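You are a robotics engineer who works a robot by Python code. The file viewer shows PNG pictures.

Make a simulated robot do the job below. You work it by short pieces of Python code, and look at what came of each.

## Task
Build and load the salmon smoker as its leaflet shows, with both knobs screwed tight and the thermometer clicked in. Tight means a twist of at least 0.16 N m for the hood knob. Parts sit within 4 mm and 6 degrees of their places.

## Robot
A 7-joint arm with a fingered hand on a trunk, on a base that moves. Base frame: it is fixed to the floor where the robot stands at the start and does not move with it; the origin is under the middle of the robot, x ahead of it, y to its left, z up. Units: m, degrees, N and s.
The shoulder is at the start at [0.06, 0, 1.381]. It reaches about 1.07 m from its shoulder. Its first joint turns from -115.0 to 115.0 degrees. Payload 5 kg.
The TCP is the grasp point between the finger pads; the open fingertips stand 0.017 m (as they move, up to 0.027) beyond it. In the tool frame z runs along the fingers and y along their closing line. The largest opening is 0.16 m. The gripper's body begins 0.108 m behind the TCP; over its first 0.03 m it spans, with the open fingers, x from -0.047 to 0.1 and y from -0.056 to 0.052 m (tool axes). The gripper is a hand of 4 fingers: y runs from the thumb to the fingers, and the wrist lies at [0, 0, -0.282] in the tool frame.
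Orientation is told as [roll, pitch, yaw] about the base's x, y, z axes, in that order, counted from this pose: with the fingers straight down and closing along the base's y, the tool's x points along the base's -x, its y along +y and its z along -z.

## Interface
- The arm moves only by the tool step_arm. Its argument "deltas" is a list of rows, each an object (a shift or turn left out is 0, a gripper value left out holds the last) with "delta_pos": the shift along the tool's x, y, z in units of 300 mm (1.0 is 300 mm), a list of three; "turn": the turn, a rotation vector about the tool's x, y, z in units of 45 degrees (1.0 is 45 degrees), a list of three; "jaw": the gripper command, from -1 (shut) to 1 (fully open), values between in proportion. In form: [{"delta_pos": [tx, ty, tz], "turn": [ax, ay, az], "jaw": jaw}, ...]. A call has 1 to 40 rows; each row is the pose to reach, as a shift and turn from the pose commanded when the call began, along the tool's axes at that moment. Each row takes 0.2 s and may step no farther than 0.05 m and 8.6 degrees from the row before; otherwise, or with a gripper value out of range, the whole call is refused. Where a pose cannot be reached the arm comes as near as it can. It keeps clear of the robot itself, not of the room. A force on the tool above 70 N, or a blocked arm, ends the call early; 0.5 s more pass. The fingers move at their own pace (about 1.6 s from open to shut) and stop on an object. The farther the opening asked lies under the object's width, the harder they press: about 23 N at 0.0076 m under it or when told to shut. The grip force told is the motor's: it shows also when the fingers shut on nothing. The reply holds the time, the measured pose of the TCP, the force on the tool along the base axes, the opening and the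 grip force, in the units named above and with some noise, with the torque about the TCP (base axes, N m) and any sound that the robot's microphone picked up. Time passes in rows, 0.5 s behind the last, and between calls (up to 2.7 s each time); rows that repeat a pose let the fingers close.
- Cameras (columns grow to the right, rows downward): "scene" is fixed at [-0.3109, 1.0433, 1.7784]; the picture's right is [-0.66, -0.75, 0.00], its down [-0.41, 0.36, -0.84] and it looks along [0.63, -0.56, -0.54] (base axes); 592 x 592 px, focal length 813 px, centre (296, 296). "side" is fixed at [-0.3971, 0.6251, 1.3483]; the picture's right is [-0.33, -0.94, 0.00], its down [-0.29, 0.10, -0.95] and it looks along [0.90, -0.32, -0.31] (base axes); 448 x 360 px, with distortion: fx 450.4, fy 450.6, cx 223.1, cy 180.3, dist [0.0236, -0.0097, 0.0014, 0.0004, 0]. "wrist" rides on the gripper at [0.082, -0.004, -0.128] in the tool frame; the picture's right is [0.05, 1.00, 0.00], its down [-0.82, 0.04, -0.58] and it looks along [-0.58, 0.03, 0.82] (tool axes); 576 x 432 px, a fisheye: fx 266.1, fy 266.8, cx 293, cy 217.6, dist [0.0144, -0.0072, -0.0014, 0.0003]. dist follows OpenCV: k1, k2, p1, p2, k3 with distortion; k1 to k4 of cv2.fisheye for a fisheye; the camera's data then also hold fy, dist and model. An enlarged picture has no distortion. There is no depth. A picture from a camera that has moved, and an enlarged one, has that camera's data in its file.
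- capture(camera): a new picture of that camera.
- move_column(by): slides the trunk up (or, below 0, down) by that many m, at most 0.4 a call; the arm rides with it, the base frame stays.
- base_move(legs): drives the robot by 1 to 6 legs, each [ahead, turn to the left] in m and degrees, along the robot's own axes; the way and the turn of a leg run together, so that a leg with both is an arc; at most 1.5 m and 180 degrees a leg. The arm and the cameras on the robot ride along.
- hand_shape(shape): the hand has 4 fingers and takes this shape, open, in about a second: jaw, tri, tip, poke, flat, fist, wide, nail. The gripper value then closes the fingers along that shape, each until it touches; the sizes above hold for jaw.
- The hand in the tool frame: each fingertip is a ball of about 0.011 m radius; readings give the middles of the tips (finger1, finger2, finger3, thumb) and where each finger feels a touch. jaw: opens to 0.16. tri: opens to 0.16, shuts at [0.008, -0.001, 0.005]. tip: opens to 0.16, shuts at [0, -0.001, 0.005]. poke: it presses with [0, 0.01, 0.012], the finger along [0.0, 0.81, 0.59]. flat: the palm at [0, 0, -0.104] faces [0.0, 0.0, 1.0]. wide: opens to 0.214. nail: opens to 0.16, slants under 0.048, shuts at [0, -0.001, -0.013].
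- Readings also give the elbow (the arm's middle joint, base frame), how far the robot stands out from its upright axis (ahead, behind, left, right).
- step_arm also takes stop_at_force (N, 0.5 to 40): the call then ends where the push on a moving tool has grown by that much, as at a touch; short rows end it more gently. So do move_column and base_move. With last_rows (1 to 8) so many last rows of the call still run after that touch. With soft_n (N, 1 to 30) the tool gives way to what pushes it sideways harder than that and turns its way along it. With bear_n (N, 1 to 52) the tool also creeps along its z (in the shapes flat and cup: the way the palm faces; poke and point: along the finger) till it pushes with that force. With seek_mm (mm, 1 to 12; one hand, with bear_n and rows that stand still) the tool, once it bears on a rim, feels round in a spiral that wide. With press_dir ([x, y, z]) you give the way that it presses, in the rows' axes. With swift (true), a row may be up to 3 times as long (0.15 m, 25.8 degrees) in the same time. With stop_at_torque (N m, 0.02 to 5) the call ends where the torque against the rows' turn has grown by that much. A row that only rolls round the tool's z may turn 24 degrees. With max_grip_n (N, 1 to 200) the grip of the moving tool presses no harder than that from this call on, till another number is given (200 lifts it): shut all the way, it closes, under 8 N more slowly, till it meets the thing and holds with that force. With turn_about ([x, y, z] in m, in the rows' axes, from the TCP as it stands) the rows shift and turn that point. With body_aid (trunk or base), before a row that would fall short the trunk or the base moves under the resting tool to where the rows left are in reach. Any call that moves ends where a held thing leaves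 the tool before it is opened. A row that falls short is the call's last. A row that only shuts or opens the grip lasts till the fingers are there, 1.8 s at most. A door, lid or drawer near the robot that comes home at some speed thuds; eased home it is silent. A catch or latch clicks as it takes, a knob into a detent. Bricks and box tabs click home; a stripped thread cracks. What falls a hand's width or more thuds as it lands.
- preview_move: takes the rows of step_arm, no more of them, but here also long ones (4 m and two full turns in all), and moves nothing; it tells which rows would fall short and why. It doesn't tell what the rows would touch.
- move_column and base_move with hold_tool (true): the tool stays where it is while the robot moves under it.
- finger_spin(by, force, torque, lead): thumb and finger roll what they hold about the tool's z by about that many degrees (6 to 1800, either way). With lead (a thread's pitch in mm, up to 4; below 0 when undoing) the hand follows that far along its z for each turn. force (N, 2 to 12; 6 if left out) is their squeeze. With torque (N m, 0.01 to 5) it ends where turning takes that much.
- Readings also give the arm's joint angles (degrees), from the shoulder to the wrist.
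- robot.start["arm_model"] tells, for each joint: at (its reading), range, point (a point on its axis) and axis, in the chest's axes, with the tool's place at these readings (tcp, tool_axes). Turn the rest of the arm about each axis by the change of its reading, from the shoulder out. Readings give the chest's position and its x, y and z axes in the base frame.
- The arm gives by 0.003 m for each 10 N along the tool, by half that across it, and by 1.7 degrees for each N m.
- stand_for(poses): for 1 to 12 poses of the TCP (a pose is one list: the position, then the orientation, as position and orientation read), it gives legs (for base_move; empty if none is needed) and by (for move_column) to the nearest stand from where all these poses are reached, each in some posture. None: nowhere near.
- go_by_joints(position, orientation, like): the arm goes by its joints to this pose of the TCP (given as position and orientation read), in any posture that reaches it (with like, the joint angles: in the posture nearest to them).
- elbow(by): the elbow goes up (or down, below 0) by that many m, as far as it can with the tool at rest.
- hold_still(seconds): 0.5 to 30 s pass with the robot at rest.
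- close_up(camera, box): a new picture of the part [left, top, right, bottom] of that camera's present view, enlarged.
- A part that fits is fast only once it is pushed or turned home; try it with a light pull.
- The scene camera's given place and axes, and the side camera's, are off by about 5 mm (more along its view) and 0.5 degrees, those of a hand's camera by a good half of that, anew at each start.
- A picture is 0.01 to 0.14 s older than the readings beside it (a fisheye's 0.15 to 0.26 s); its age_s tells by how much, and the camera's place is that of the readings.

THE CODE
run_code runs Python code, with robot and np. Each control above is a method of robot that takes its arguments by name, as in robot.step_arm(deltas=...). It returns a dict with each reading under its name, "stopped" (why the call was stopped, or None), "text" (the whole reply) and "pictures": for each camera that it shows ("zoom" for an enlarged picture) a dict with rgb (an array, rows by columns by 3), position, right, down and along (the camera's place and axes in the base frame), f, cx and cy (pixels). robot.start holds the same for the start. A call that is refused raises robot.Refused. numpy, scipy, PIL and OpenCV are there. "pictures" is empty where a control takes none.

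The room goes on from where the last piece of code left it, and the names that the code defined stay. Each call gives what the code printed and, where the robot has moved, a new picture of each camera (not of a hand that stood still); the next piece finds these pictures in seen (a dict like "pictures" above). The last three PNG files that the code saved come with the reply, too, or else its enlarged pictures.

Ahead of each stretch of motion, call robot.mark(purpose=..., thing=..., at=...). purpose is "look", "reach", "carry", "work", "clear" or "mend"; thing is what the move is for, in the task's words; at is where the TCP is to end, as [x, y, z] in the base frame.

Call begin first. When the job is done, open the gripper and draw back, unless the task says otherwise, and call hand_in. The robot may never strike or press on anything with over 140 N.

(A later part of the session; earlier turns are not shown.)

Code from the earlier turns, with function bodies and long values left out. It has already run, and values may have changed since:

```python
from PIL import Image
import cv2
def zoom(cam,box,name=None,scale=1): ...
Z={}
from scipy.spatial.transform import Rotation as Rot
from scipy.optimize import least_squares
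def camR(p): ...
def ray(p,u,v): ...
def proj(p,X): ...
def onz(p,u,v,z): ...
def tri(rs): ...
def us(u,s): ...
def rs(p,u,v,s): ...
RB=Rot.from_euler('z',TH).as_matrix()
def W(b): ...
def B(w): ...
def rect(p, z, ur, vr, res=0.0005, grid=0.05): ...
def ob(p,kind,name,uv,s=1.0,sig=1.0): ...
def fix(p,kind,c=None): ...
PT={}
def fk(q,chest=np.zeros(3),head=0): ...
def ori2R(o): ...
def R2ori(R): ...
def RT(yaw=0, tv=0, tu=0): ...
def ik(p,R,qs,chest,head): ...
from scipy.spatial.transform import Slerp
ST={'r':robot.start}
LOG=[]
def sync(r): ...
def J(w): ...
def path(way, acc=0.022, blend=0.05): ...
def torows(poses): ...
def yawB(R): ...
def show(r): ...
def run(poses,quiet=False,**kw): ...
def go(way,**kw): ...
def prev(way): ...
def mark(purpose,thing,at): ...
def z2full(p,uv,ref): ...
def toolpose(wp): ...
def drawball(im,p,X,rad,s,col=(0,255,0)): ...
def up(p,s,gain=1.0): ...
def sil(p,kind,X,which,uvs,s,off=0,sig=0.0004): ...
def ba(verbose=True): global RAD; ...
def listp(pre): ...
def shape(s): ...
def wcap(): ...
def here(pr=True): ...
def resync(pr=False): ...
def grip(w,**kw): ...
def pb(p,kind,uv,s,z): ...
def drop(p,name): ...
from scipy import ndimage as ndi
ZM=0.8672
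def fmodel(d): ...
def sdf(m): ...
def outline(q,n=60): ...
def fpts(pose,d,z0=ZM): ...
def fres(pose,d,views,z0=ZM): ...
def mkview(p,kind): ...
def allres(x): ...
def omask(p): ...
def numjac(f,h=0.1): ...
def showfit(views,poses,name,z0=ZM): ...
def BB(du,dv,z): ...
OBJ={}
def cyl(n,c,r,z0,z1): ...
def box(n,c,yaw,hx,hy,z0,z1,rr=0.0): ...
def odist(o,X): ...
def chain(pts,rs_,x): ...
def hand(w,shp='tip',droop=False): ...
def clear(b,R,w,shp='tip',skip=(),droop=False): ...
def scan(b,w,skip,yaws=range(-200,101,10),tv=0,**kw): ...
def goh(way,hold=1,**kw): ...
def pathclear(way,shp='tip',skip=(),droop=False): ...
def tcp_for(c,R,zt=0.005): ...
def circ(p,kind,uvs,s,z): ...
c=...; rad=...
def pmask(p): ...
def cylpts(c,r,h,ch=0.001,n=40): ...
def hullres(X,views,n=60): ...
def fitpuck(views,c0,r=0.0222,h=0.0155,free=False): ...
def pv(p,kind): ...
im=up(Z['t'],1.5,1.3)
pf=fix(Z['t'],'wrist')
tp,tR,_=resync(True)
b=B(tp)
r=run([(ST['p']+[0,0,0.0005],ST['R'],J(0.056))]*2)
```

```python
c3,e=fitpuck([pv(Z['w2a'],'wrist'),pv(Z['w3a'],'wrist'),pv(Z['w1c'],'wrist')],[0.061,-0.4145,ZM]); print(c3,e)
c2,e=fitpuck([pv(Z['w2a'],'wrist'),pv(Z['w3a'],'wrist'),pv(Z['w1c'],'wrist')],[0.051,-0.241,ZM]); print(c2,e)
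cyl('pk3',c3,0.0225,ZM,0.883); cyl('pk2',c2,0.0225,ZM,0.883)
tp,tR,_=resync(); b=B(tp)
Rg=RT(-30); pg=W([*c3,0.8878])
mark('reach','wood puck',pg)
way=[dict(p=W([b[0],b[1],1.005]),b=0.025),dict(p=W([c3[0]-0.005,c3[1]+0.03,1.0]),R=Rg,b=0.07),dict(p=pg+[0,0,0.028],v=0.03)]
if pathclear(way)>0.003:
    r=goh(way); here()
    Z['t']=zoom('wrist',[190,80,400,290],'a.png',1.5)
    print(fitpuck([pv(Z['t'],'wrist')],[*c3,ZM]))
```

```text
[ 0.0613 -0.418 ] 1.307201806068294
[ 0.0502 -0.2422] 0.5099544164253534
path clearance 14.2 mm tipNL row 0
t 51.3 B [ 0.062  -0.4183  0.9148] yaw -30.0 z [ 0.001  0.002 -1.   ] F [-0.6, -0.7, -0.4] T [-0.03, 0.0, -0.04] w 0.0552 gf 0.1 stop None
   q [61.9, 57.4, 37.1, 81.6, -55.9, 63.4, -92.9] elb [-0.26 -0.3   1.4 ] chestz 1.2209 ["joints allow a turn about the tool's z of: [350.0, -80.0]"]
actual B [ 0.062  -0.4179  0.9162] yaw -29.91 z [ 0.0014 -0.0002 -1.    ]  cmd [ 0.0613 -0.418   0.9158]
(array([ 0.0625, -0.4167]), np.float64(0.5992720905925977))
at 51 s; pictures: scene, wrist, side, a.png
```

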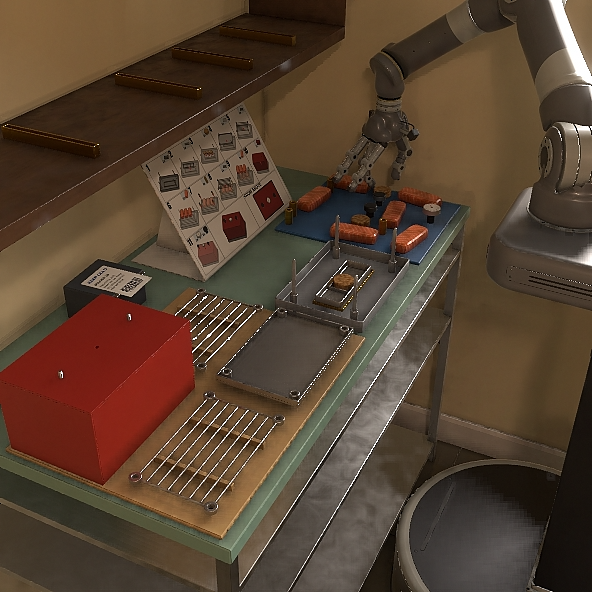

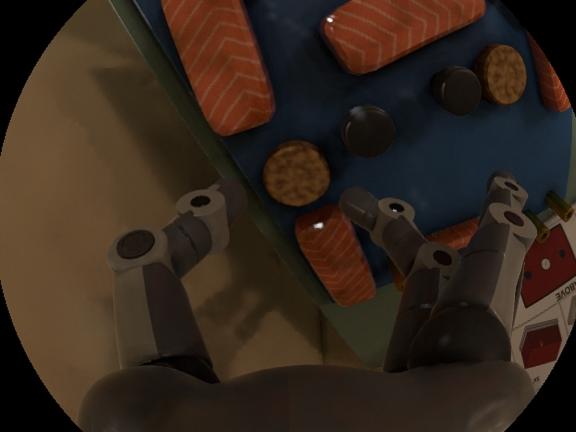

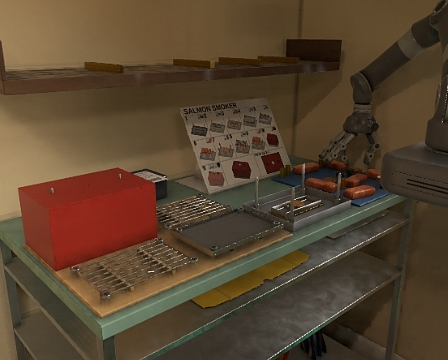

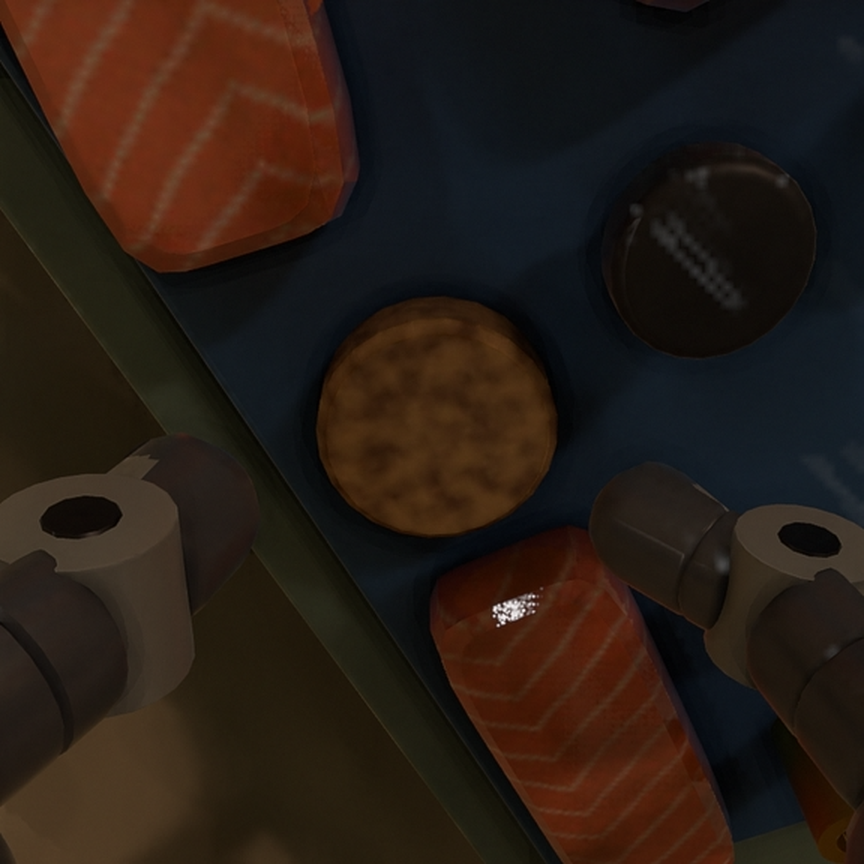

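```python
Z['w9']=Z['t']; Z['w9f']=wcap(); Z['w9d']=zoom('wrist',[130,0,330,150]); Z['w9e']=zoom('wrist',[260,180,400,320])
def pick(pg,Rg,wclose,v=0.005,**kw):
    resync()
    r=go([dict(p=pg,R=Rg,v=v)],stop_at_force=5,quiet=True)
    if r['stopped']: show(r); return None
    r=run([(ST['p'],ST['R'],J(wclose))]*2,**kw); return r
r=pick(W([0.0622,-0.4168,0.8878]),Rg,0.036)
if r and r['gripper_force']>8:
    OBJ.pop('pk3'); tp,tR,_=resync(True); b=B(tp)
    Z['t']=zoom('wrist',[190,110,400,320],'b.png',1); c,e=fitpuck([pv(Z['t'],'wrist')],[*b[:2],ZM]); off=c-b[:2]; print('in hand',off,e)
    tgt=np.array([-0.0210,-0.0245])-off
    mark('carry','wood puck',W([*tgt,0.896]))
    way=[dict(p=W([b[0],b[1],0.925]),v=0.02,b=0.015),dict(p=W([0.04,-0.33,1.005]),b=0.05),dict(p=W([tgt[0],tgt[1]-0.005,1.012]),b=0.03),dict(p=W([*tgt,0.908]),v=0.035)]
    if pathclear(way,droop=True)>0.002:
        r=goh(way); here()
        Z['t']=zoom('wrist',[190,110,400,320],'a.png',1.5)
```

```text
t 54.4 B [ 0.062  -0.4164  0.8866] yaw -30.0 z [-0.009 -0.001 -1.   ] F [-0.4, 0.3, 1.7] T [0.06, 0.01, -0.03] w 0.0407 gf 14.5 stop None
   q [60.8, 60.0, 35.6, 81.1, -56.4, 61.0, -91.3] elb [-0.25 -0.31  1.39] chestz 1.2209 ['mean force: [0.17, 0.29, 1.64]', 'touch: [-, [0.0, 0.0222, 0.0066], -, [0.0001, -0.0236, 0.0043]]', "joints allow a turn about the tool's z of: [340.0, -80.0]"]
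actual B [ 0.0607 -0.4175  0.8871] yaw -30.00 z [-0.0025 -0.0031 -1.    ]  cmd [ 0.0622 -0.4168  0.8878]
in hand [-0.0011 -0.0009] 0.47037029771915007
path clearance 12.2 mm wF row 15
t 58.0 B [-0.0193 -0.0245  0.9101] yaw -29.9 z [-0.01 -0.   -1.  ] F [-0.1, -0.2, 0.1] T [-0.02, -0.02, 0.01] w 0.0407 gf 14.2 stop None
   q [35.7, 36.8, 39.4, 127.3, -55.9, 36.8, -31.1] elb [-0.21 -0.14  1.51] chestz 1.2212 ['touch: [-, [-0.0005, 0.022, 0.0058], -, [0.0, -0.0241, 0.0039]]', "joints allow a turn about the tool's z of: [330.0, -150.0]"]
actual B [-0.018  -0.0236  0.9105] yaw -29.96 z [-0.0059 -0.003  -1.    ]  cmd [-0.0199 -0.0236  0.908 ]
at 58 s; pictures: scene, wrist, side, b.png, a.png
```

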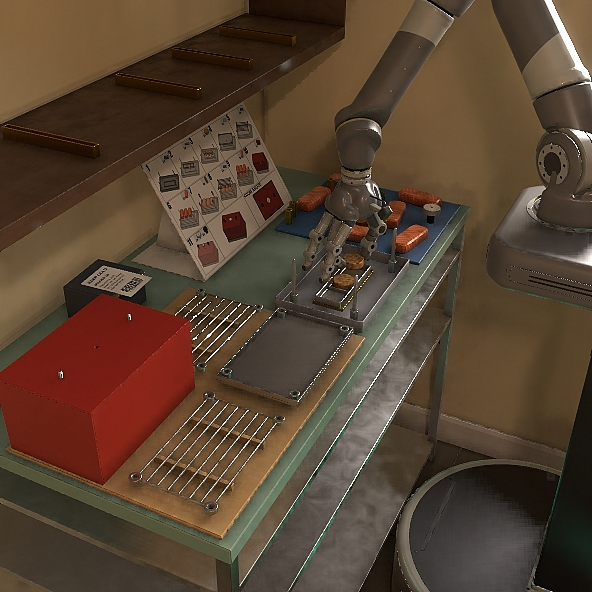

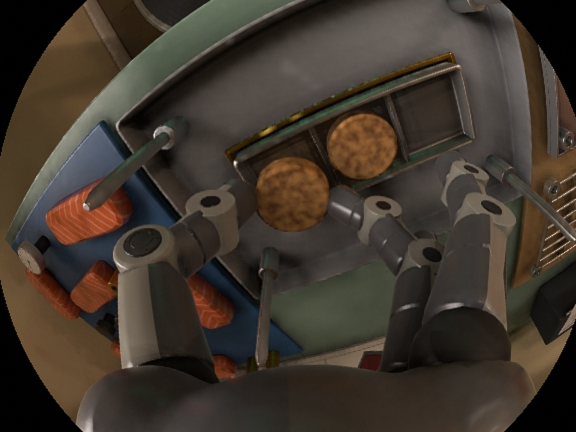

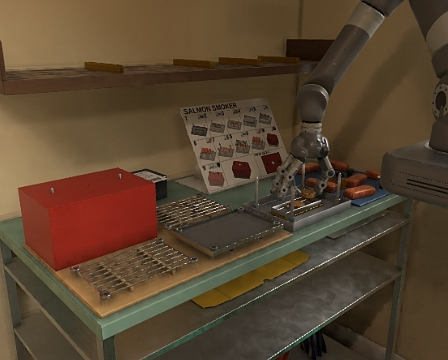

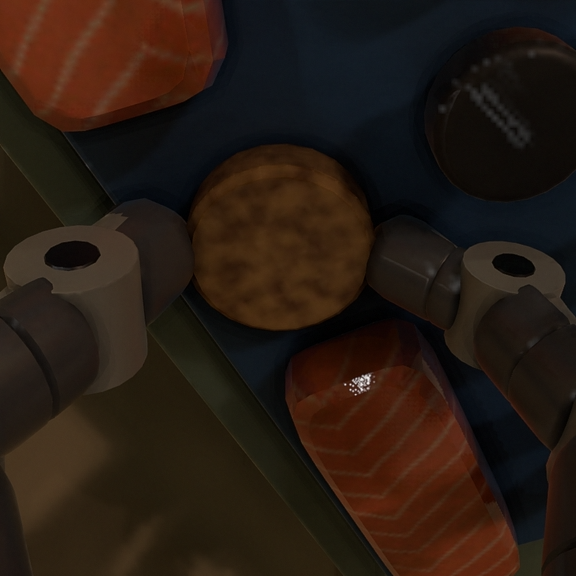

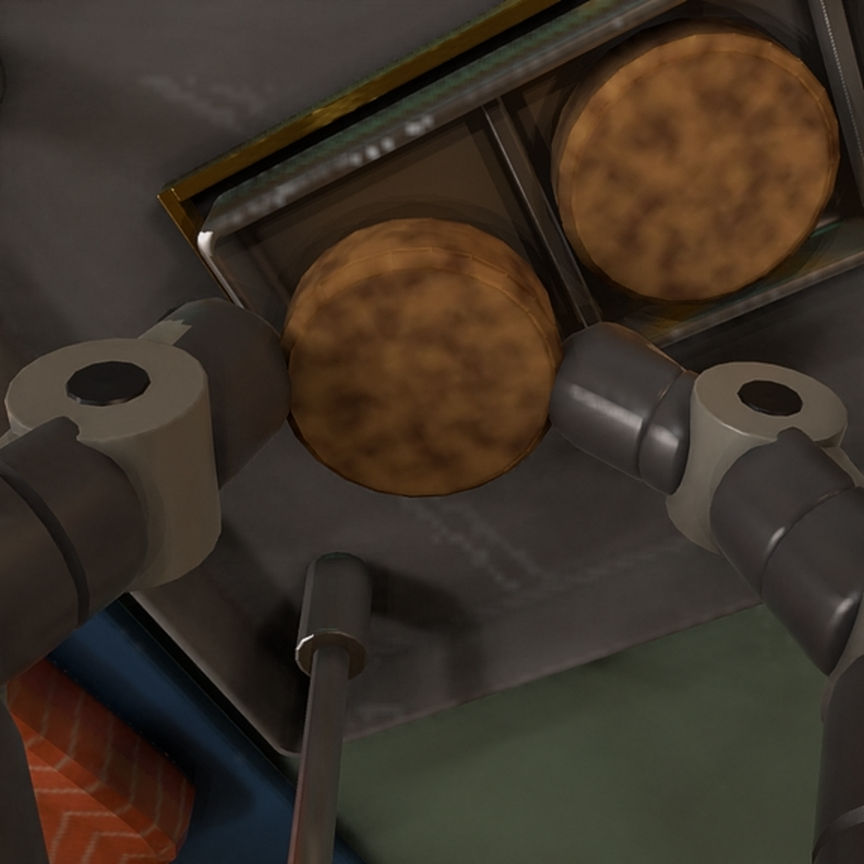

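```python
print('frame NR',pb(Z['t'],'wrist',(160,193),1.5,0.8684),B(PT['frNR']))
print('mid puck',fitpuck([pv(Z['t'],'wrist')],[-0.0205,0.027,0.8655]))
tp,tR,_=resync(); b=B(tp)
print('held',fitpuck([pv(Z['t'],'wrist')],[b[0],b[1],b[2]-0.0199]),b)
print('divider',pb(Z['t'],'wrist',(493,108),1.5,0.876),'tray corner',pb(Z['t'],'wrist',(206,238),1.5,0.8805))
```

```text
frame NR [-0.056  -0.0584  0.8684] [-0.056  -0.0589  0.8682]
mid puck (array([-0.0184,  0.0293]), np.float64(0.9201167266413505))
held (array([-0.0173, -0.0253]), np.float64(0.8244465737562571)) [-0.018  -0.0236  0.9105]
divider [-0.0441  0.0021  0.876 ] tray corner [-0.0482 -0.051   0.8805]
at 58 s; pictures: none, as the robot has not moved
```

```python
def resync(pr=False):
    tp,tR,p=here(pr); r=ST['r']
    ST['p']=0.6*tp+0.4*np.array(r['position']); ST['R']=Slerp([0,1],Rot.from_matrix([tR,ori2R(r['orientation'])]))(0.35).as_matrix(); return ST['p'].copy(),ST['R'].copy(),p
resync()
r=go([dict(p=W([-0.022,-0.0237,0.903]),R=RT(-30),v=0.004,b=0.002),dict(p=W([-0.022,-0.0237,0.890]),v=0.004)],stop_at_force=3)
tp,tR,_=resync(True); b=B(tp)
mark('clear','wood puck',W([b[0],b[1],1.0]))
r=run([(ST['p']+[0,0,0.0005],ST['R'],J(0.053))]*2,quiet=True)
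Rg=RT(-129); pg=W([*c2,0.8878])
mark('reach','wood puck',pg)
way=[dict(p=W([b[0],b[1],1.0]),b=0.015),dict(p=W([b[0]+0.005,b[1]-0.03,1.005]),R=RT(-45),jaw=J(0.051))]
if pathclear(way)>0.002:
    r=goh(way); here()
    Z['t']=zoom('wrist',[200,20,460,230])
    Image.fromarray(np.clip(rect(fix(Z['t'],'wrist'),0.881,(-0.07,0.03),(-0.08,0.13),0.0002,0.01)*1.5,0,255).astype(np.uint8)).save('a.png')
    Z['t2']=zoom('scene',[295,230,393,328],'b.png',1.5)
```

```text
t 59.4 B [-0.0222 -0.0231  0.899 ] yaw -30.0 z [ 0.  0. -1.] F [-1.0, 0.2, 0.8] T [-0.04, 0.03, 0.0] w 0.041 gf 14.1 stop stopped in row 5: the force on the tool changed by as much as was asked; the commanded pose now lies on the row's line, as far along as the tool got
   q [34.6, 37.3, 37.7, 128.2, -57.2, 34.4, -28.6] elb [-0.21 -0.14  1.51] chestz 1.2211 ['touch: [-, [0.0002, 0.023, 0.0064], -, [0.0007, -0.0241, 0.005]]', "joints allow a turn about the tool's z of: [320.0, -150.0]", "stopped in row 5: the force on the tool changed by as much as was asked; the commanded pose now lies on the row's line, as far along as the tool got"]
actual B [-0.023  -0.023   0.8998] yaw -29.91 z [ 0.0021 -0.0012 -1.    ]  cmd [-0.0222 -0.0231  0.899 ]
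path clearance 11.6 mm tipNR row 0
t 62.8 B [-0.0174 -0.0522  1.0059] yaw -44.9 z [ 0.006  0.004 -1.   ] F [-0.2, 0.7, 0.4] T [0.01, 0.02, -0.01] w 0.0529 gf 0.0 stop None
   q [47.9, 23.9, 48.6, 126.8, -40.2, 46.5, -38.3] elb [-0.29 -0.12  1.56] chestz 1.2212 ["joints allow a turn about the tool's z of: [350.0, -150.0]"]
actual B [-0.0166 -0.051   1.0054] yaw -44.83 z [ 0.0074 -0.0011 -1.    ]  cmd [-0.0177 -0.053   1.005 ]
at 63 s; pictures: scene, wrist, side, a.png, b.png
```

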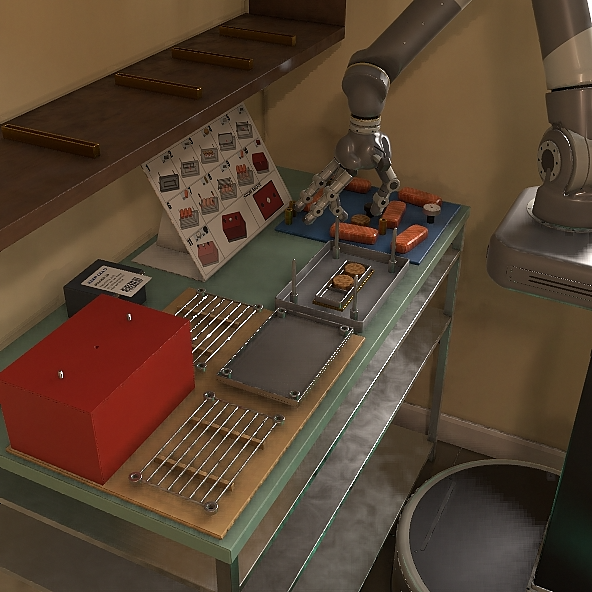

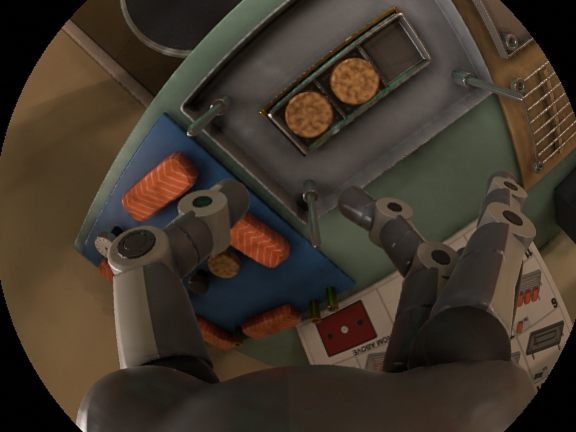

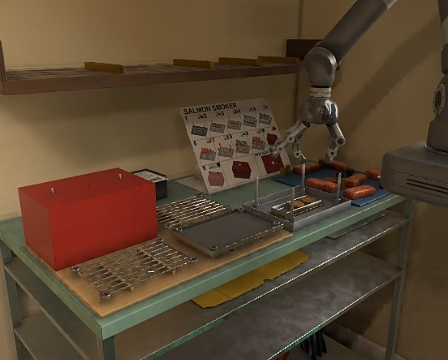

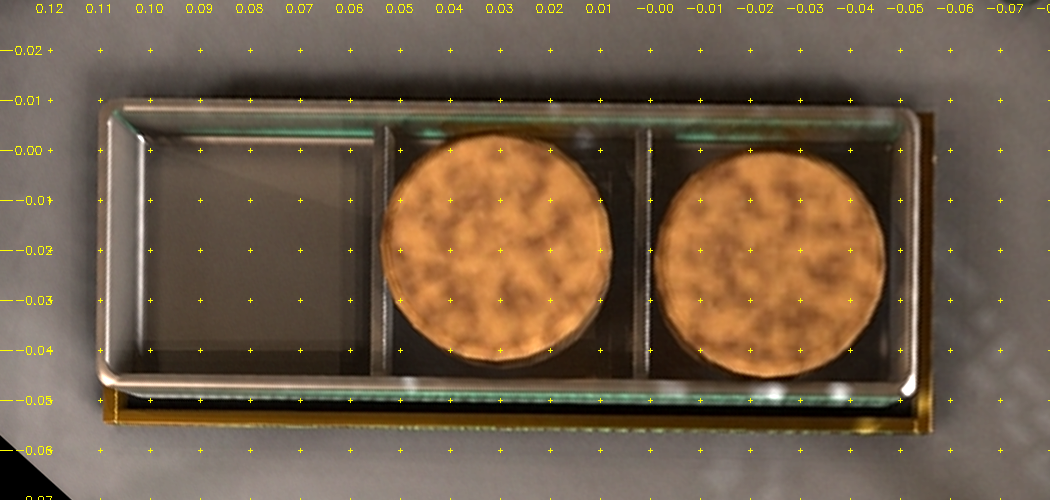

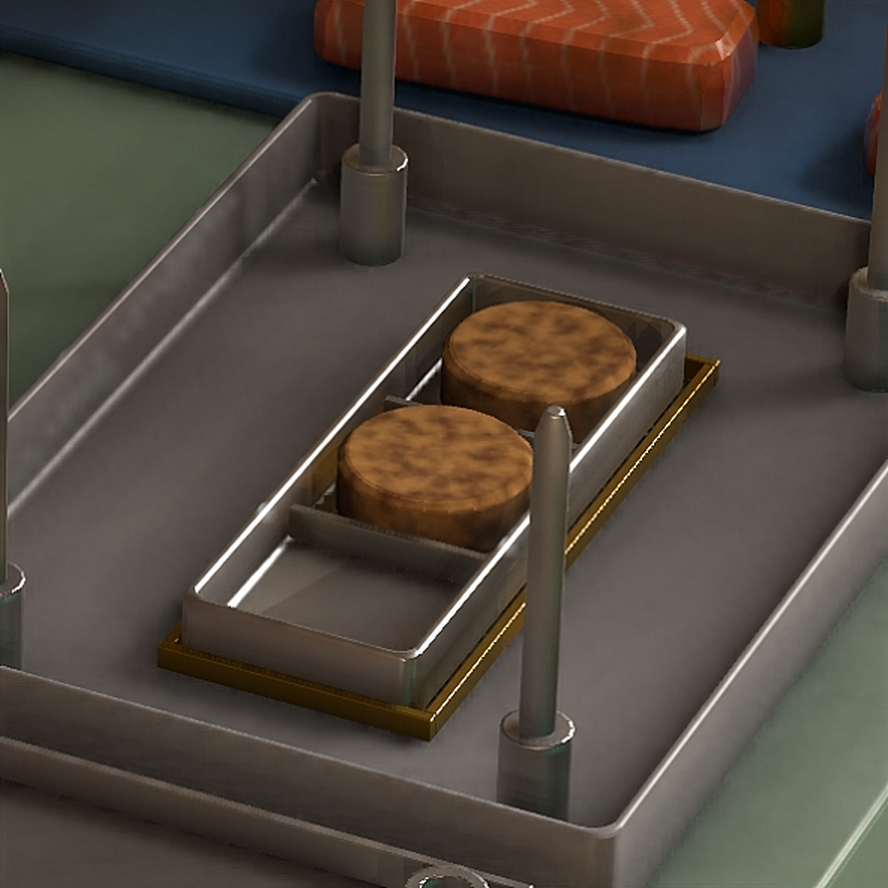

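```python
Z['w10']=Z['t']
resync()
way=[dict(p=W([c2[0]-0.003,c2[1]+0.01,1.0]),R=Rg,jaw=J(0.051),b=0.04),dict(p=pg+[0,0,0.035],v=0.03)]
if pathclear(way)>0.002:
    r=goh(way); here()
    Z['t']=zoom('wrist',[170,60,420,310],'a.png',1.6)
    c,e=fitpuck([pv(Z['t'],'wrist')],[*c2,ZM]); print(c,e)
    for y in range(-140,-110,3): print(y,clear([*c,0.8878],RT(y),0.051,skip=('pk2',),droop=True))
```

```text
path clearance 17.0 mm sp4 row 14
t 66.2 B [ 0.0488 -0.2454  0.9216] yaw -129.2 z [-0.007  0.006 -1.   ] F [0.1, -0.5, 0.6] T [-0.04, 0.06, 0.01] w 0.0529 gf 0.1 stop None
   q [42.1, 41.2, 21.7, 104.8, -34.6, 45.1, 19.1] elb [-0.22 -0.19  1.49] chestz 1.2215 ["joints allow a turn about the tool's z of: [260.0, -210.0]"]
actual B [ 0.0485 -0.2447  0.921 ] yaw -129.13 z [-0.0087  0.0044 -1.    ]  cmd [ 0.0502 -0.2422  0.9228]
[ 0.0499 -0.2422] 0.24291197236458234
-140 (np.float64(-0.00015624482234905153), 'A')
-137 (np.float64(0.0010228928561662343), 'A')
-134 (np.float64(0.0023074014406226483), 'A')
-131 (np.float64(0.003693594329874721), 'A')
-128 (np.float64(0.0042429621285380425), 'sp4')
-125 (np.float64(0.002137692081326739), 'sp4')
-122 (np.float64(0.0002075412678078526), 'sp4')
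-119 (np.float64(-0.001492104192783764), 'sp4')
-116 (np.float64(-0.002895529973749686), 'sp4')
-113 (np.float64(-0.003932342868697489), 'sp4')
at 66 s; pictures: scene, wrist, side, a.png
```

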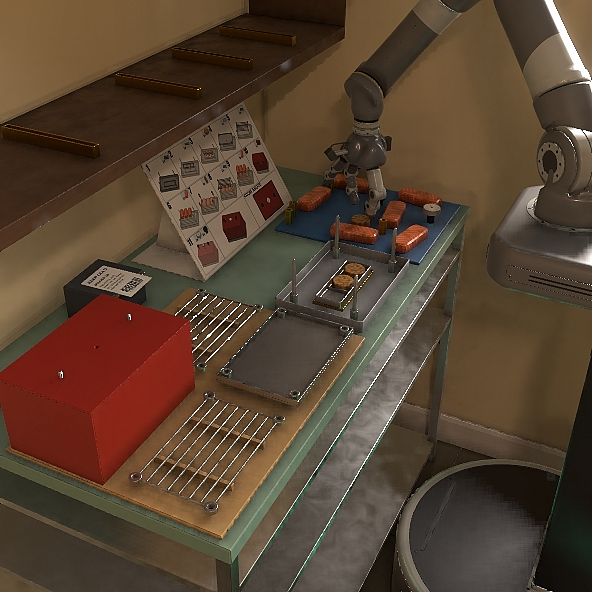

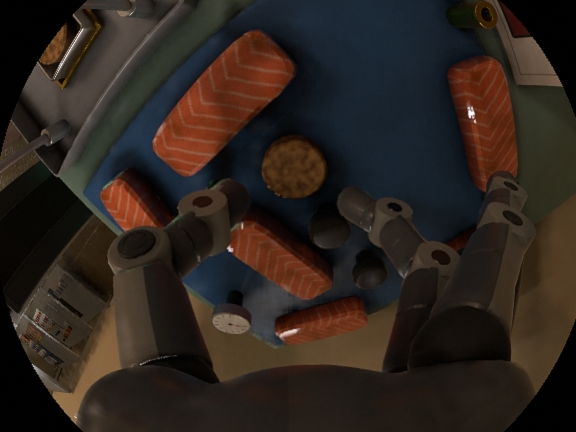

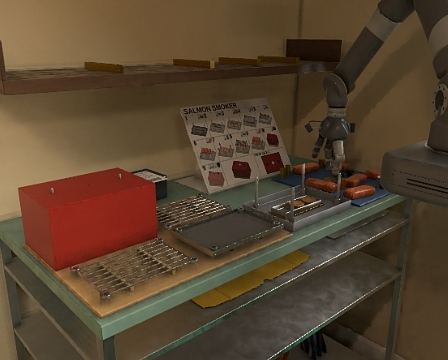

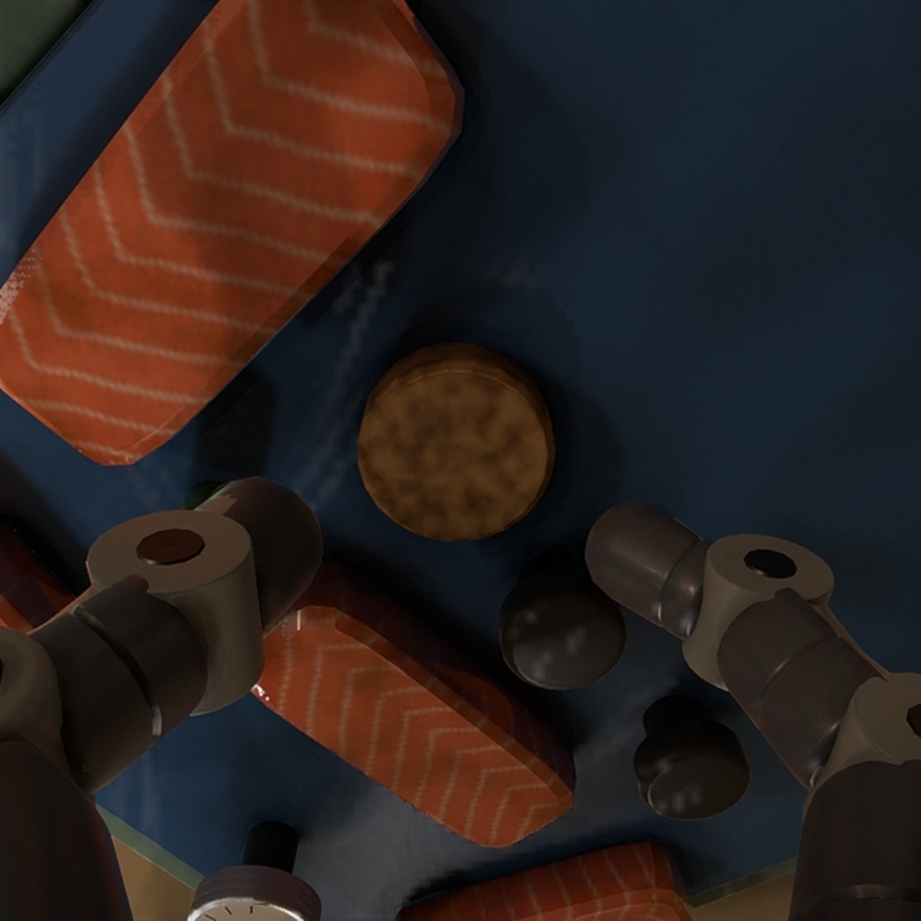

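```python
Z['w11']=Z['t']; Z['w11f']=zoom('wrist',[420,30,560,200]); Z['w11c']=zoom('wrist',[200,200,400,350])
Rg=RT(-131); pg=W([*c,0.8880])+Rg[:,1]*0.001
resync()
r=go([dict(p=pg+[0,0,0.026],R=Rg,v=0.005,b=0.003),dict(p=pg,v=0.005)],stop_at_force=4)
if not r['stopped']:
  r=run([(ST['p'],ST['R'],J(0.036))]*2)
  if r['gripper_force']>8:
    OBJ.pop('pk2'); tp,tR,_=resync(True); b=B(tp)
    Z['t']=zoom('wrist',[190,110,400,320],'b.png',1); c,e=fitpuck([pv(Z['t'],'wrist')],[*b[:2],ZM]); off=c-b[:2]; print('in hand',off,e)
    offT=tR.T@(RB@np.r_[off,0]); Rp=RT(-150)
    tgt=B(W([-0.0213,0.0808,0])-Rp@offT)[:2]
    mark('carry','wood puck',W([*tgt,0.898]))
    way=[dict(p=W([b[0],b[1],0.935]),v=0.02,b=0.012),dict(p=W([0.035,-0.19,1.005]),b=0.04),dict(p=W([tgt[0],tgt[1]-0.005,1.012]),R=Rp,b=0.03),dict(p=W([*tgt,0.910]),v=0.035)]
    if pathclear(way,droop=True)>0.002:
        r=goh(way); tp,tR,_=resync(True); b=B(tp)
        Z['t']=zoom('wrist',[190,110,400,320],'a.png',1.5)
        print('held',fitpuck([pv(Z['t'],'wrist')],[b[0],b[1],b[2]-0.0203]),b,tgt)
```

```text
t 68.2 B [ 0.0512 -0.2421  0.8895] yaw -131.1 z [ 0.005  0.    -1.   ] F [-1.0, -0.2, -0.5] T [-0.01, 0.04, -0.01] w 0.0529 gf 0.0 stop None
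   q [40.2, 44.3, 19.5, 105.0, -34.4, 40.2, 23.7] elb [-0.2  -0.19  1.47] chestz 1.2215 ["joints allow a turn about the tool's z of: [240.0, -210.0]"]
t 69.7 B [ 0.051  -0.2419  0.89  ] yaw -131.1 z [ 0.005  0.    -1.   ] F [-0.1, 0.0, 2.0] T [0.01, 0.05, -0.01] w 0.0415 gf 17.6 stop None
   q [40.2, 44.2, 19.6, 105.0, -34.4, 40.2, 23.7] elb [-0.2  -0.19  1.47] chestz 1.2215 ['mean force: [0.09, -0.02, -0.03]', 'touch: [-, [0.0012, 0.0222, 0.0054], -, [-0.0011, -0.0241, 0.0071]]', "joints allow a turn about the tool's z of: [240.0, -210.0]"]
actual B [ 0.05   -0.2424  0.8899] yaw -131.09 z [ 0.0034 -0.0015 -1.    ]  cmd [ 0.0507 -0.2429  0.888 ]
in hand [-0.0025 -0.0002] 0.4655502786043839
path clearance 13.1 mm wF row 14
t 70.8 B [ 0.0505 -0.2407  0.9255] yaw -131.1 z [ 0.004  0.001 -1.   ] F [0.4, -1.0, -1.0] T [0.04, 0.06, -0.01] w 0.0345 gf 0.0 stop stopped in row 4: the held thing left the tool; the commanded pose is now the measured one
   q [42.0, 40.0, 22.0, 105.9, -34.3, 44.4, 21.7] elb [-0.22 -0.19  1.49] chestz 1.2215 ["joints allow a turn about the tool's z of: [260.0, -210.0]", 'stopped in row 4: the held thing left the tool; the commanded pose is now the measured one']
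actual B [ 0.0504 -0.2406  0.9258] yaw -131.07 z [ 0.0021 -0.0012 -1.    ]  cmd [ 0.0505 -0.2407  0.9255]
held (array([ 0.0505, -0.2288]), np.float64(1.6005327657860065)) [ 0.0504 -0.2406  0.9257] [-0.0189  0.0801]
at 71 s; pictures: scene, wrist, side, b.png, a.png
```

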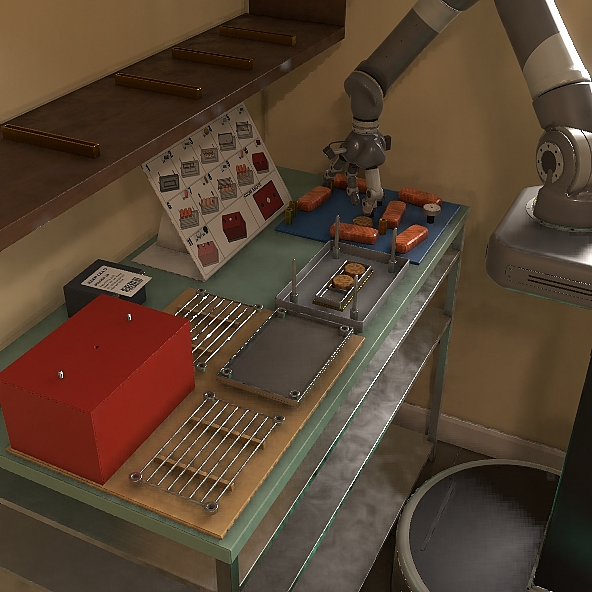

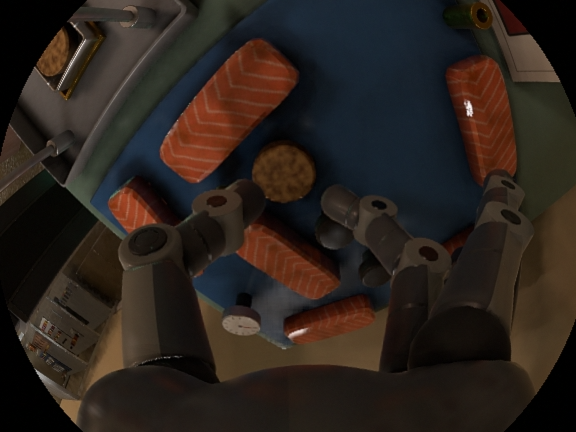

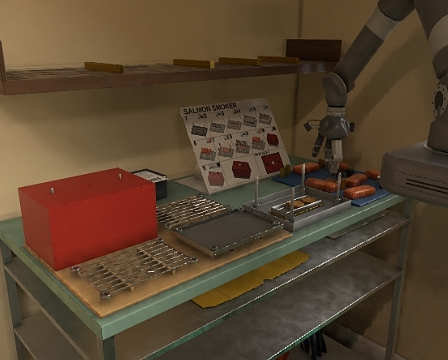

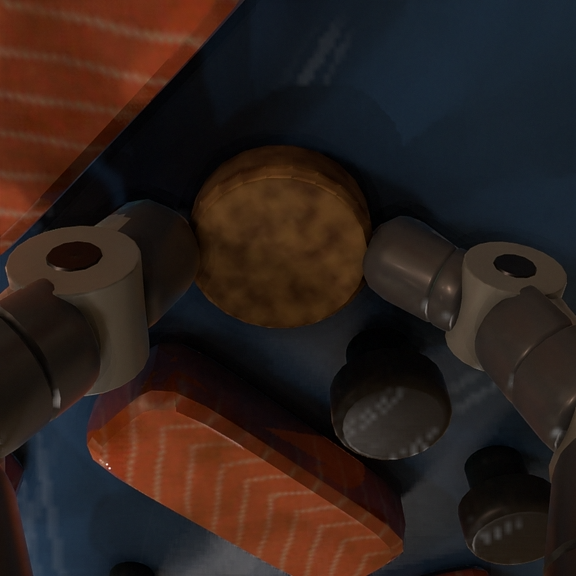

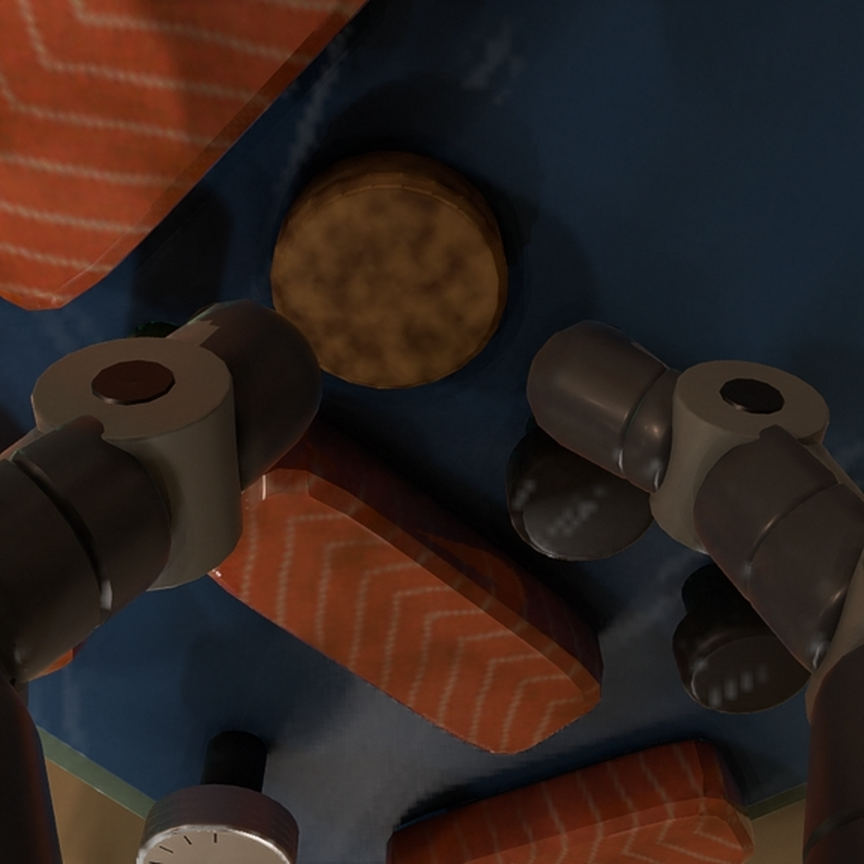

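```python
c,e=fitpuck([pv(Z['t'],'wrist')],[0.046,-0.238,ZM]); print(c,e)
Z['t2']=zoom('scene',[320,170,418,268],'b.png',1.5)
for y in range(-140,-80,3): 
    cl=[clear(B(W([*c,0.8868])+RT(y)[:,1]*d),RT(y),0.051,droop=True) for d in (0.0,0.002)]; print(y,[(round(a*1000,1),k) for a,k in cl])
```

```text
[ 0.0435 -0.2388] 0.3406504782380039
-140 [(np.float64(-4.0), 'A'), (np.float64(-2.6), 'A')]
-137 [(np.float64(-2.9), 'A'), (np.float64(-1.5), 'A')]
-134 [(np.float64(-1.7), 'A'), (np.float64(-0.3), 'A')]
-131 [(np.float64(-0.3), 'A'), (np.float64(1.0), 'A')]
-128 [(np.float64(0.3), 'sp4'), (np.float64(0.8), 'sp4')]
-125 [(np.float64(-2.1), 'sp4'), (np.float64(-1.4), 'sp4')]
-122 [(np.float64(-4.4), 'sp4'), (np.float64(-3.5), 'sp4')]
-119 [(np.float64(-6.6), 'sp4'), (np.float64(-5.4), 'sp4')]
-116 [(np.float64(-8.4), 'sp4'), (np.float64(-7.1), 'sp4')]
-113 [(np.float64(-10.0), 'sp4'), (np.float64(-8.4), 'sp4')]
-110 [(np.float64(-10.9), 'sp4'), (np.float64(-9.3), 'sp4')]
-107 [(np.float64(-11.3), 'sp4'), (np.float64(-9.7), 'sp4')]
-104 [(np.float64(-11.1), 'sp4'), (np.float64(-9.6), 'sp4')]
-101 [(np.float64(-10.4), 'sp4'), (np.float64(-8.9), 'sp4')]
-98 [(np.float64(-9.1), 'sp4'), (np.float64(-7.7), 'sp4')]
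-95 [(np.float64(-7.3), 'sp4'), (np.float64(-6.1), 'sp4')]
-92 [(np.float64(-5.3), 'sp4'), (np.float64(-4.3), 'sp4')]
-89 [(np.float64(-3.0), 'sp4'), (np.float64(-2.2), 'sp4')]
-86 [(np.float64(-4.1), 'C'), (np.float64(-3.6), 'C')]
-83 [(np.float64(-6.2), 'C'), (np.float64(-5.5), 'C')]
at 71 s; pictures: b.png
```

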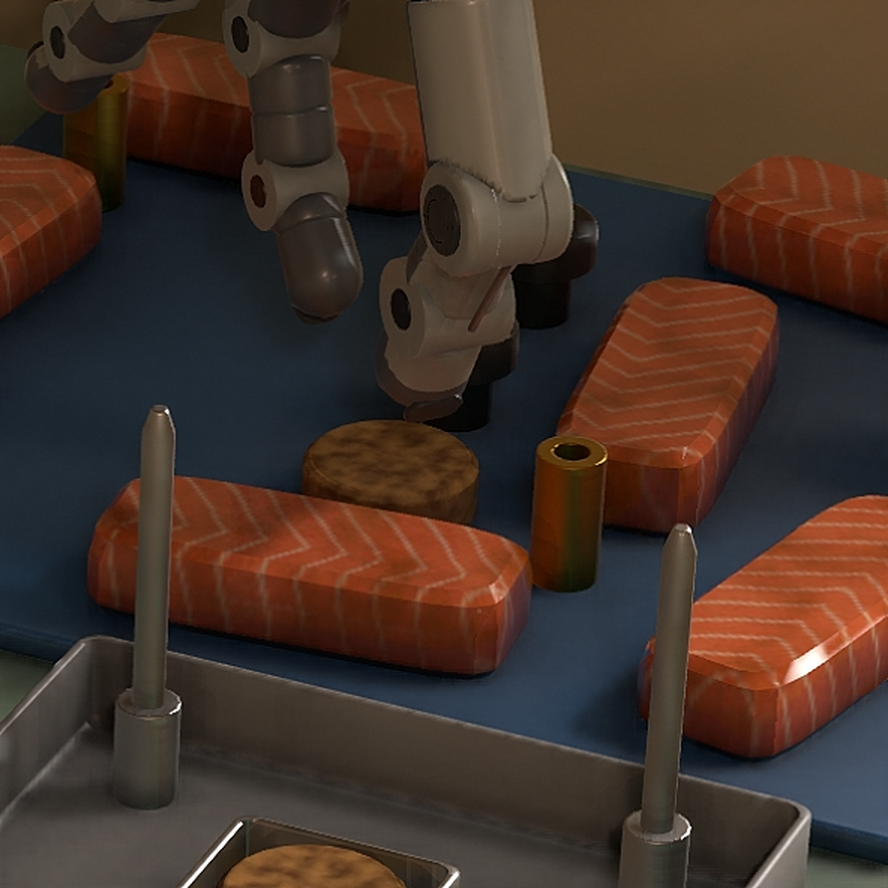

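```python
def clear_all(b,R,w,shp='tip',skip=(),droop=False):
    S=hand(w,shp,droop); X=np.array(b)+S[:,:3]@(RB.T@R).T
    d={n:(odist(o,X)-S[:,3]).min() for n,o in OBJ.items() if n not in skip}
    return [(k,round(d[k]*1000,1)) for k in sorted(d,key=d.get)[:3]]
for y in list(range(-140,-124,3))+list(range(-70,-25,4))+list(range(-250,-195,10)):
    best=max([(clear(B(W([*c,0.8868])+RT(y)[:,1]*d),RT(y),0.051)[0],d) for d in (-0.002,0,0.002)])
    print(y,best[1],clear_all(B(W([*c,0.8868])+RT(y)[:,1]*best[1]),RT(y),0.051))
```

```text
-140 0.002 [('A', np.float64(-2.6)), ('kn1', np.float64(5.2)), ('sp4', np.float64(10.3))]
-137 0.002 [('A', np.float64(-1.5)), ('kn1', np.float64(7.6)), ('sp4', np.float64(7.9))]
-134 0.002 [('A', np.float64(-0.3)), ('sp4', np.float64(5.5)), ('kn1', np.float64(9.8))]
-131 0.002 [('A', np.float64(1.0)), ('sp4', np.float64(3.1)), ('kn1', np.float64(12.0))]
-128 0.002 [('sp4', np.float64(0.8)), ('A', np.float64(2.4)), ('F', np.float64(11.9))]
-125 0.002 [('sp4', np.float64(-1.4)), ('A', np.float64(3.9)), ('F', np.float64(10.3))]
-70 0.002 [('C', np.float64(-10.8)), ('sp4', np.float64(12.6)), ('F', np.float64(18.9))]
-66 0.002 [('C', np.float64(-10.4)), ('sp4', np.float64(15.8)), ('A', np.float64(17.6))]
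-62 0.002 [('C', np.float64(-9.5)), ('A', np.float64(14.7)), ('sp4', np.float64(19.0))]
-58 0.002 [('C', np.float64(-8.5)), ('A', np.float64(11.8)), ('kn1', np.float64(17.6))]
-54 0.002 [('C', np.float64(-7.3)), ('A', np.float64(9.1)), ('kn1', np.float64(15.1))]
-50 0.002 [('C', np.float64(-5.9)), ('A', np.float64(6.6)), ('kn1', np.float64(12.6))]
-46 0.002 [('C', np.float64(-4.5)), ('A', np.float64(4.1)), ('kn1', np.float64(9.9))]
-42 0.002 [('C', np.float64(-3.0)), ('A', np.float64(1.8)), ('kn1', np.float64(7.0))]
-38 0.002 [('C', np.float64(-1.3)), ('A', np.float64(-0.3)), ('kn1', np.float64(4.1))]
-34 0 [('A', np.float64(-0.8)), ('C', np.float64(-0.5)), ('kn1', np.float64(1.2))]
-30 -0.002 [('kn1', np.float64(-1.9)), ('A', np.float64(-1.0)), ('C', np.float64(0.5))]
-26 0 [('kn1', np.float64(-4.8)), ('A', np.float64(-3.9)), ('C', np.float64(3.9))]
-250 -0.002 [('C', np.float64(-8.2)), ('B', np.float64(1.0)), ('th', np.float64(8.6))]
-240 -0.002 [('C', np.float64(-7.1)), ('B', np.float64(6.7)), ('A', np.float64(11.5))]
-230 -0.002 [('C', np.float64(-4.6)), ('A', np.float64(4.9)), ('th', np.float64(12.0))]
-220 -0.002 [('C', np.float64(-0.7)), ('A', np.float64(-0.7)), ('kn1', np.float64(7.8))]
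-210 0.002 [('A', np.float64(-2.4)), ('kn1', np.float64(0.4)), ('C', np.float64(2.0))]
-200 0 [('kn1', np.float64(-7.2)), ('A', np.float64(-7.0)), ('kn2', np.float64(-3.0))]
at 71 s; pictures: none, as the robot has not moved
```

```python
Rg=RT(-132)@Rot.from_euler('x',-1.0,degrees=True).as_matrix(); print('thumb side lower?',(Rg@[0,-0.035,0])[2])
if (Rg@[0,-0.035,0])[2]>0: Rg=RT(-132)@Rot.from_euler('x',1.0,degrees=True).as_matrix()
pg=W([*c,0.8850])+RT(-132)[:,1]*0.0018
mark('mend','wood puck',pg)
resync()
ps=path([dict(p=pg+[0,0,0.028],R=Rg,v=0.005,b=0.004),dict(p=pg+[0,0,0.006],v=0.005,b=0),dict(p=pg,v=0.002)])
ps=[(p,R,J(0.0515)) for p,R,j in ps]
r=run(ps,stop_at_force=2.5); print(r['fingertips']); here()
Z['t']=zoom('wrist',[190,110,400,320],'a.png',1.2)
Z['t2']=zoom('scene',[320,170,418,268],'b.png',1.5)
```

```text
thumb side lower? -0.0006108342253049228
t 73.8 B [ 0.0443 -0.2388  0.8867] yaw -132.0 z [ 0.013 -0.017 -1.   ] F [0.0, -0.2, 1.4] T [0.02, 0.04, 0.02] w 0.0509 gf 0.0 stop stopped in row 11: the force on the tool changed by as much as was asked; the commanded pose now lies on the row's line, as far along as the tool got
   q [39.6, 43.3, 18.9, 107.2, -35.0, 37.9, 26.8] elb [-0.2  -0.19  1.48] chestz 1.2211 ['touch: [-, -, -, [0.0034, -0.0443, 0.0151]]', "joints allow a turn about the tool's z of: [240.0, -220.0]", "stopped in row 11: the force on the tool changed by as much as was asked; the commanded pose now lies on the row's line, as far along as the tool got"]
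[[0.0305, 0.1228, -0.0128], [0.0002, 0.0352, 0.0064], [-0.0297, 0.1236, -0.014], [-0.0003, -0.0384, 0.0038]]
actual B [ 0.0441 -0.2392  0.8877] yaw -131.98 z [ 0.0111 -0.0166 -0.9998]  cmd [ 0.0443 -0.2388  0.8867]
at 74 s; pictures: scene, wrist, side, a.png, b.png
```

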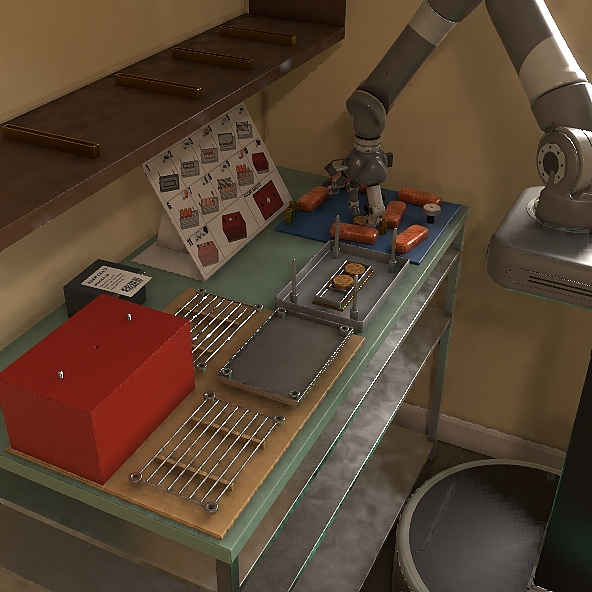

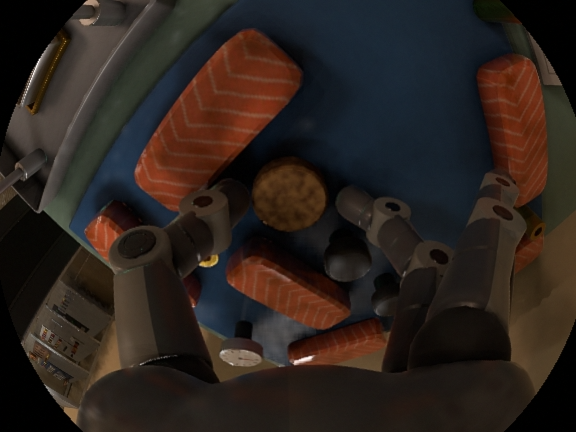

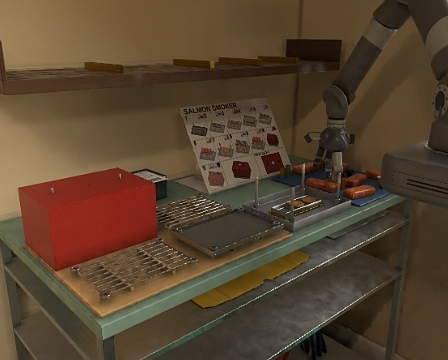

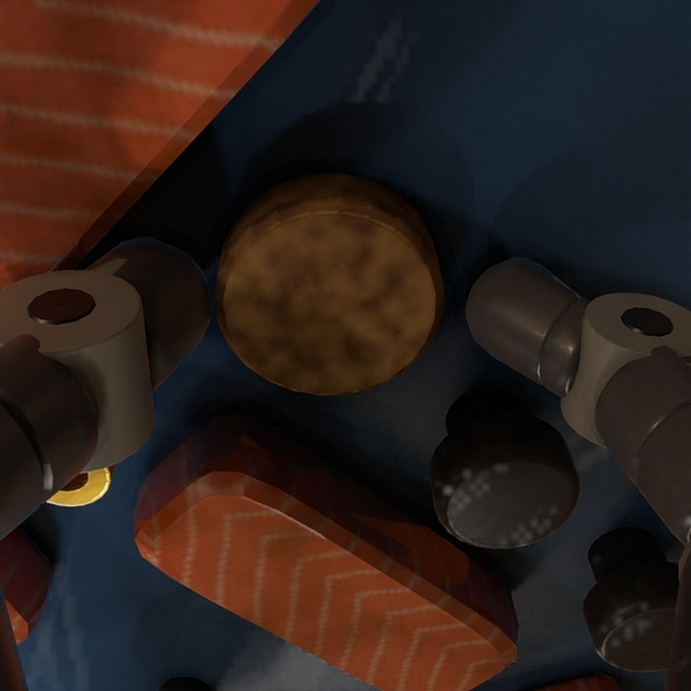

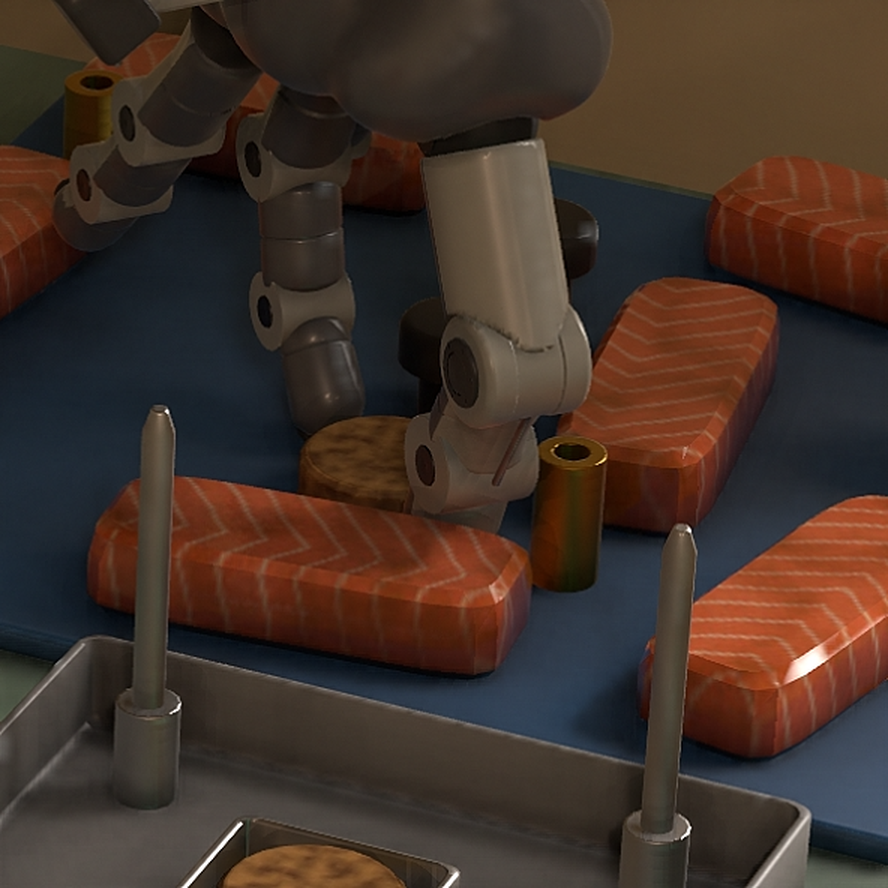

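```python
resync()
r=run([(ST['p']+[0,0,0.0004],ST['R'],J(0.036))]*3); print(r['fingertips'])
Z['t']=zoom('wrist',[190,110,400,320],'a.png',1.2)
```

```text
t 75.5 B [ 0.0444 -0.2389  0.8872] yaw -132.0 z [ 0.015 -0.018 -1.   ] F [0.2, 0.1, -0.4] T [0.06, -0.01, -0.03] w 0.0419 gf 16.7 stop None
   q [39.6, 43.2, 18.9, 107.2, -35.0, 37.8, 26.9] elb [-0.2  -0.19  1.48] chestz 1.2211 ['mean force: [-0.13, 0.08, 0.24]', 'touch: [-, [-0.0003, 0.0216, 0.0062], -, [-0.0008, -0.024, 0.0042]]', "joints allow a turn about the tool's z of: [240.0, -220.0]"]
[[0.0298, 0.1048, 0.0009], [-0.0004, 0.0291, 0.0065], [-0.0302, 0.1001, 0.0015], [-0.0004, -0.0323, 0.0029]]
at 76 s; pictures: scene, wrist, side, a.png
```

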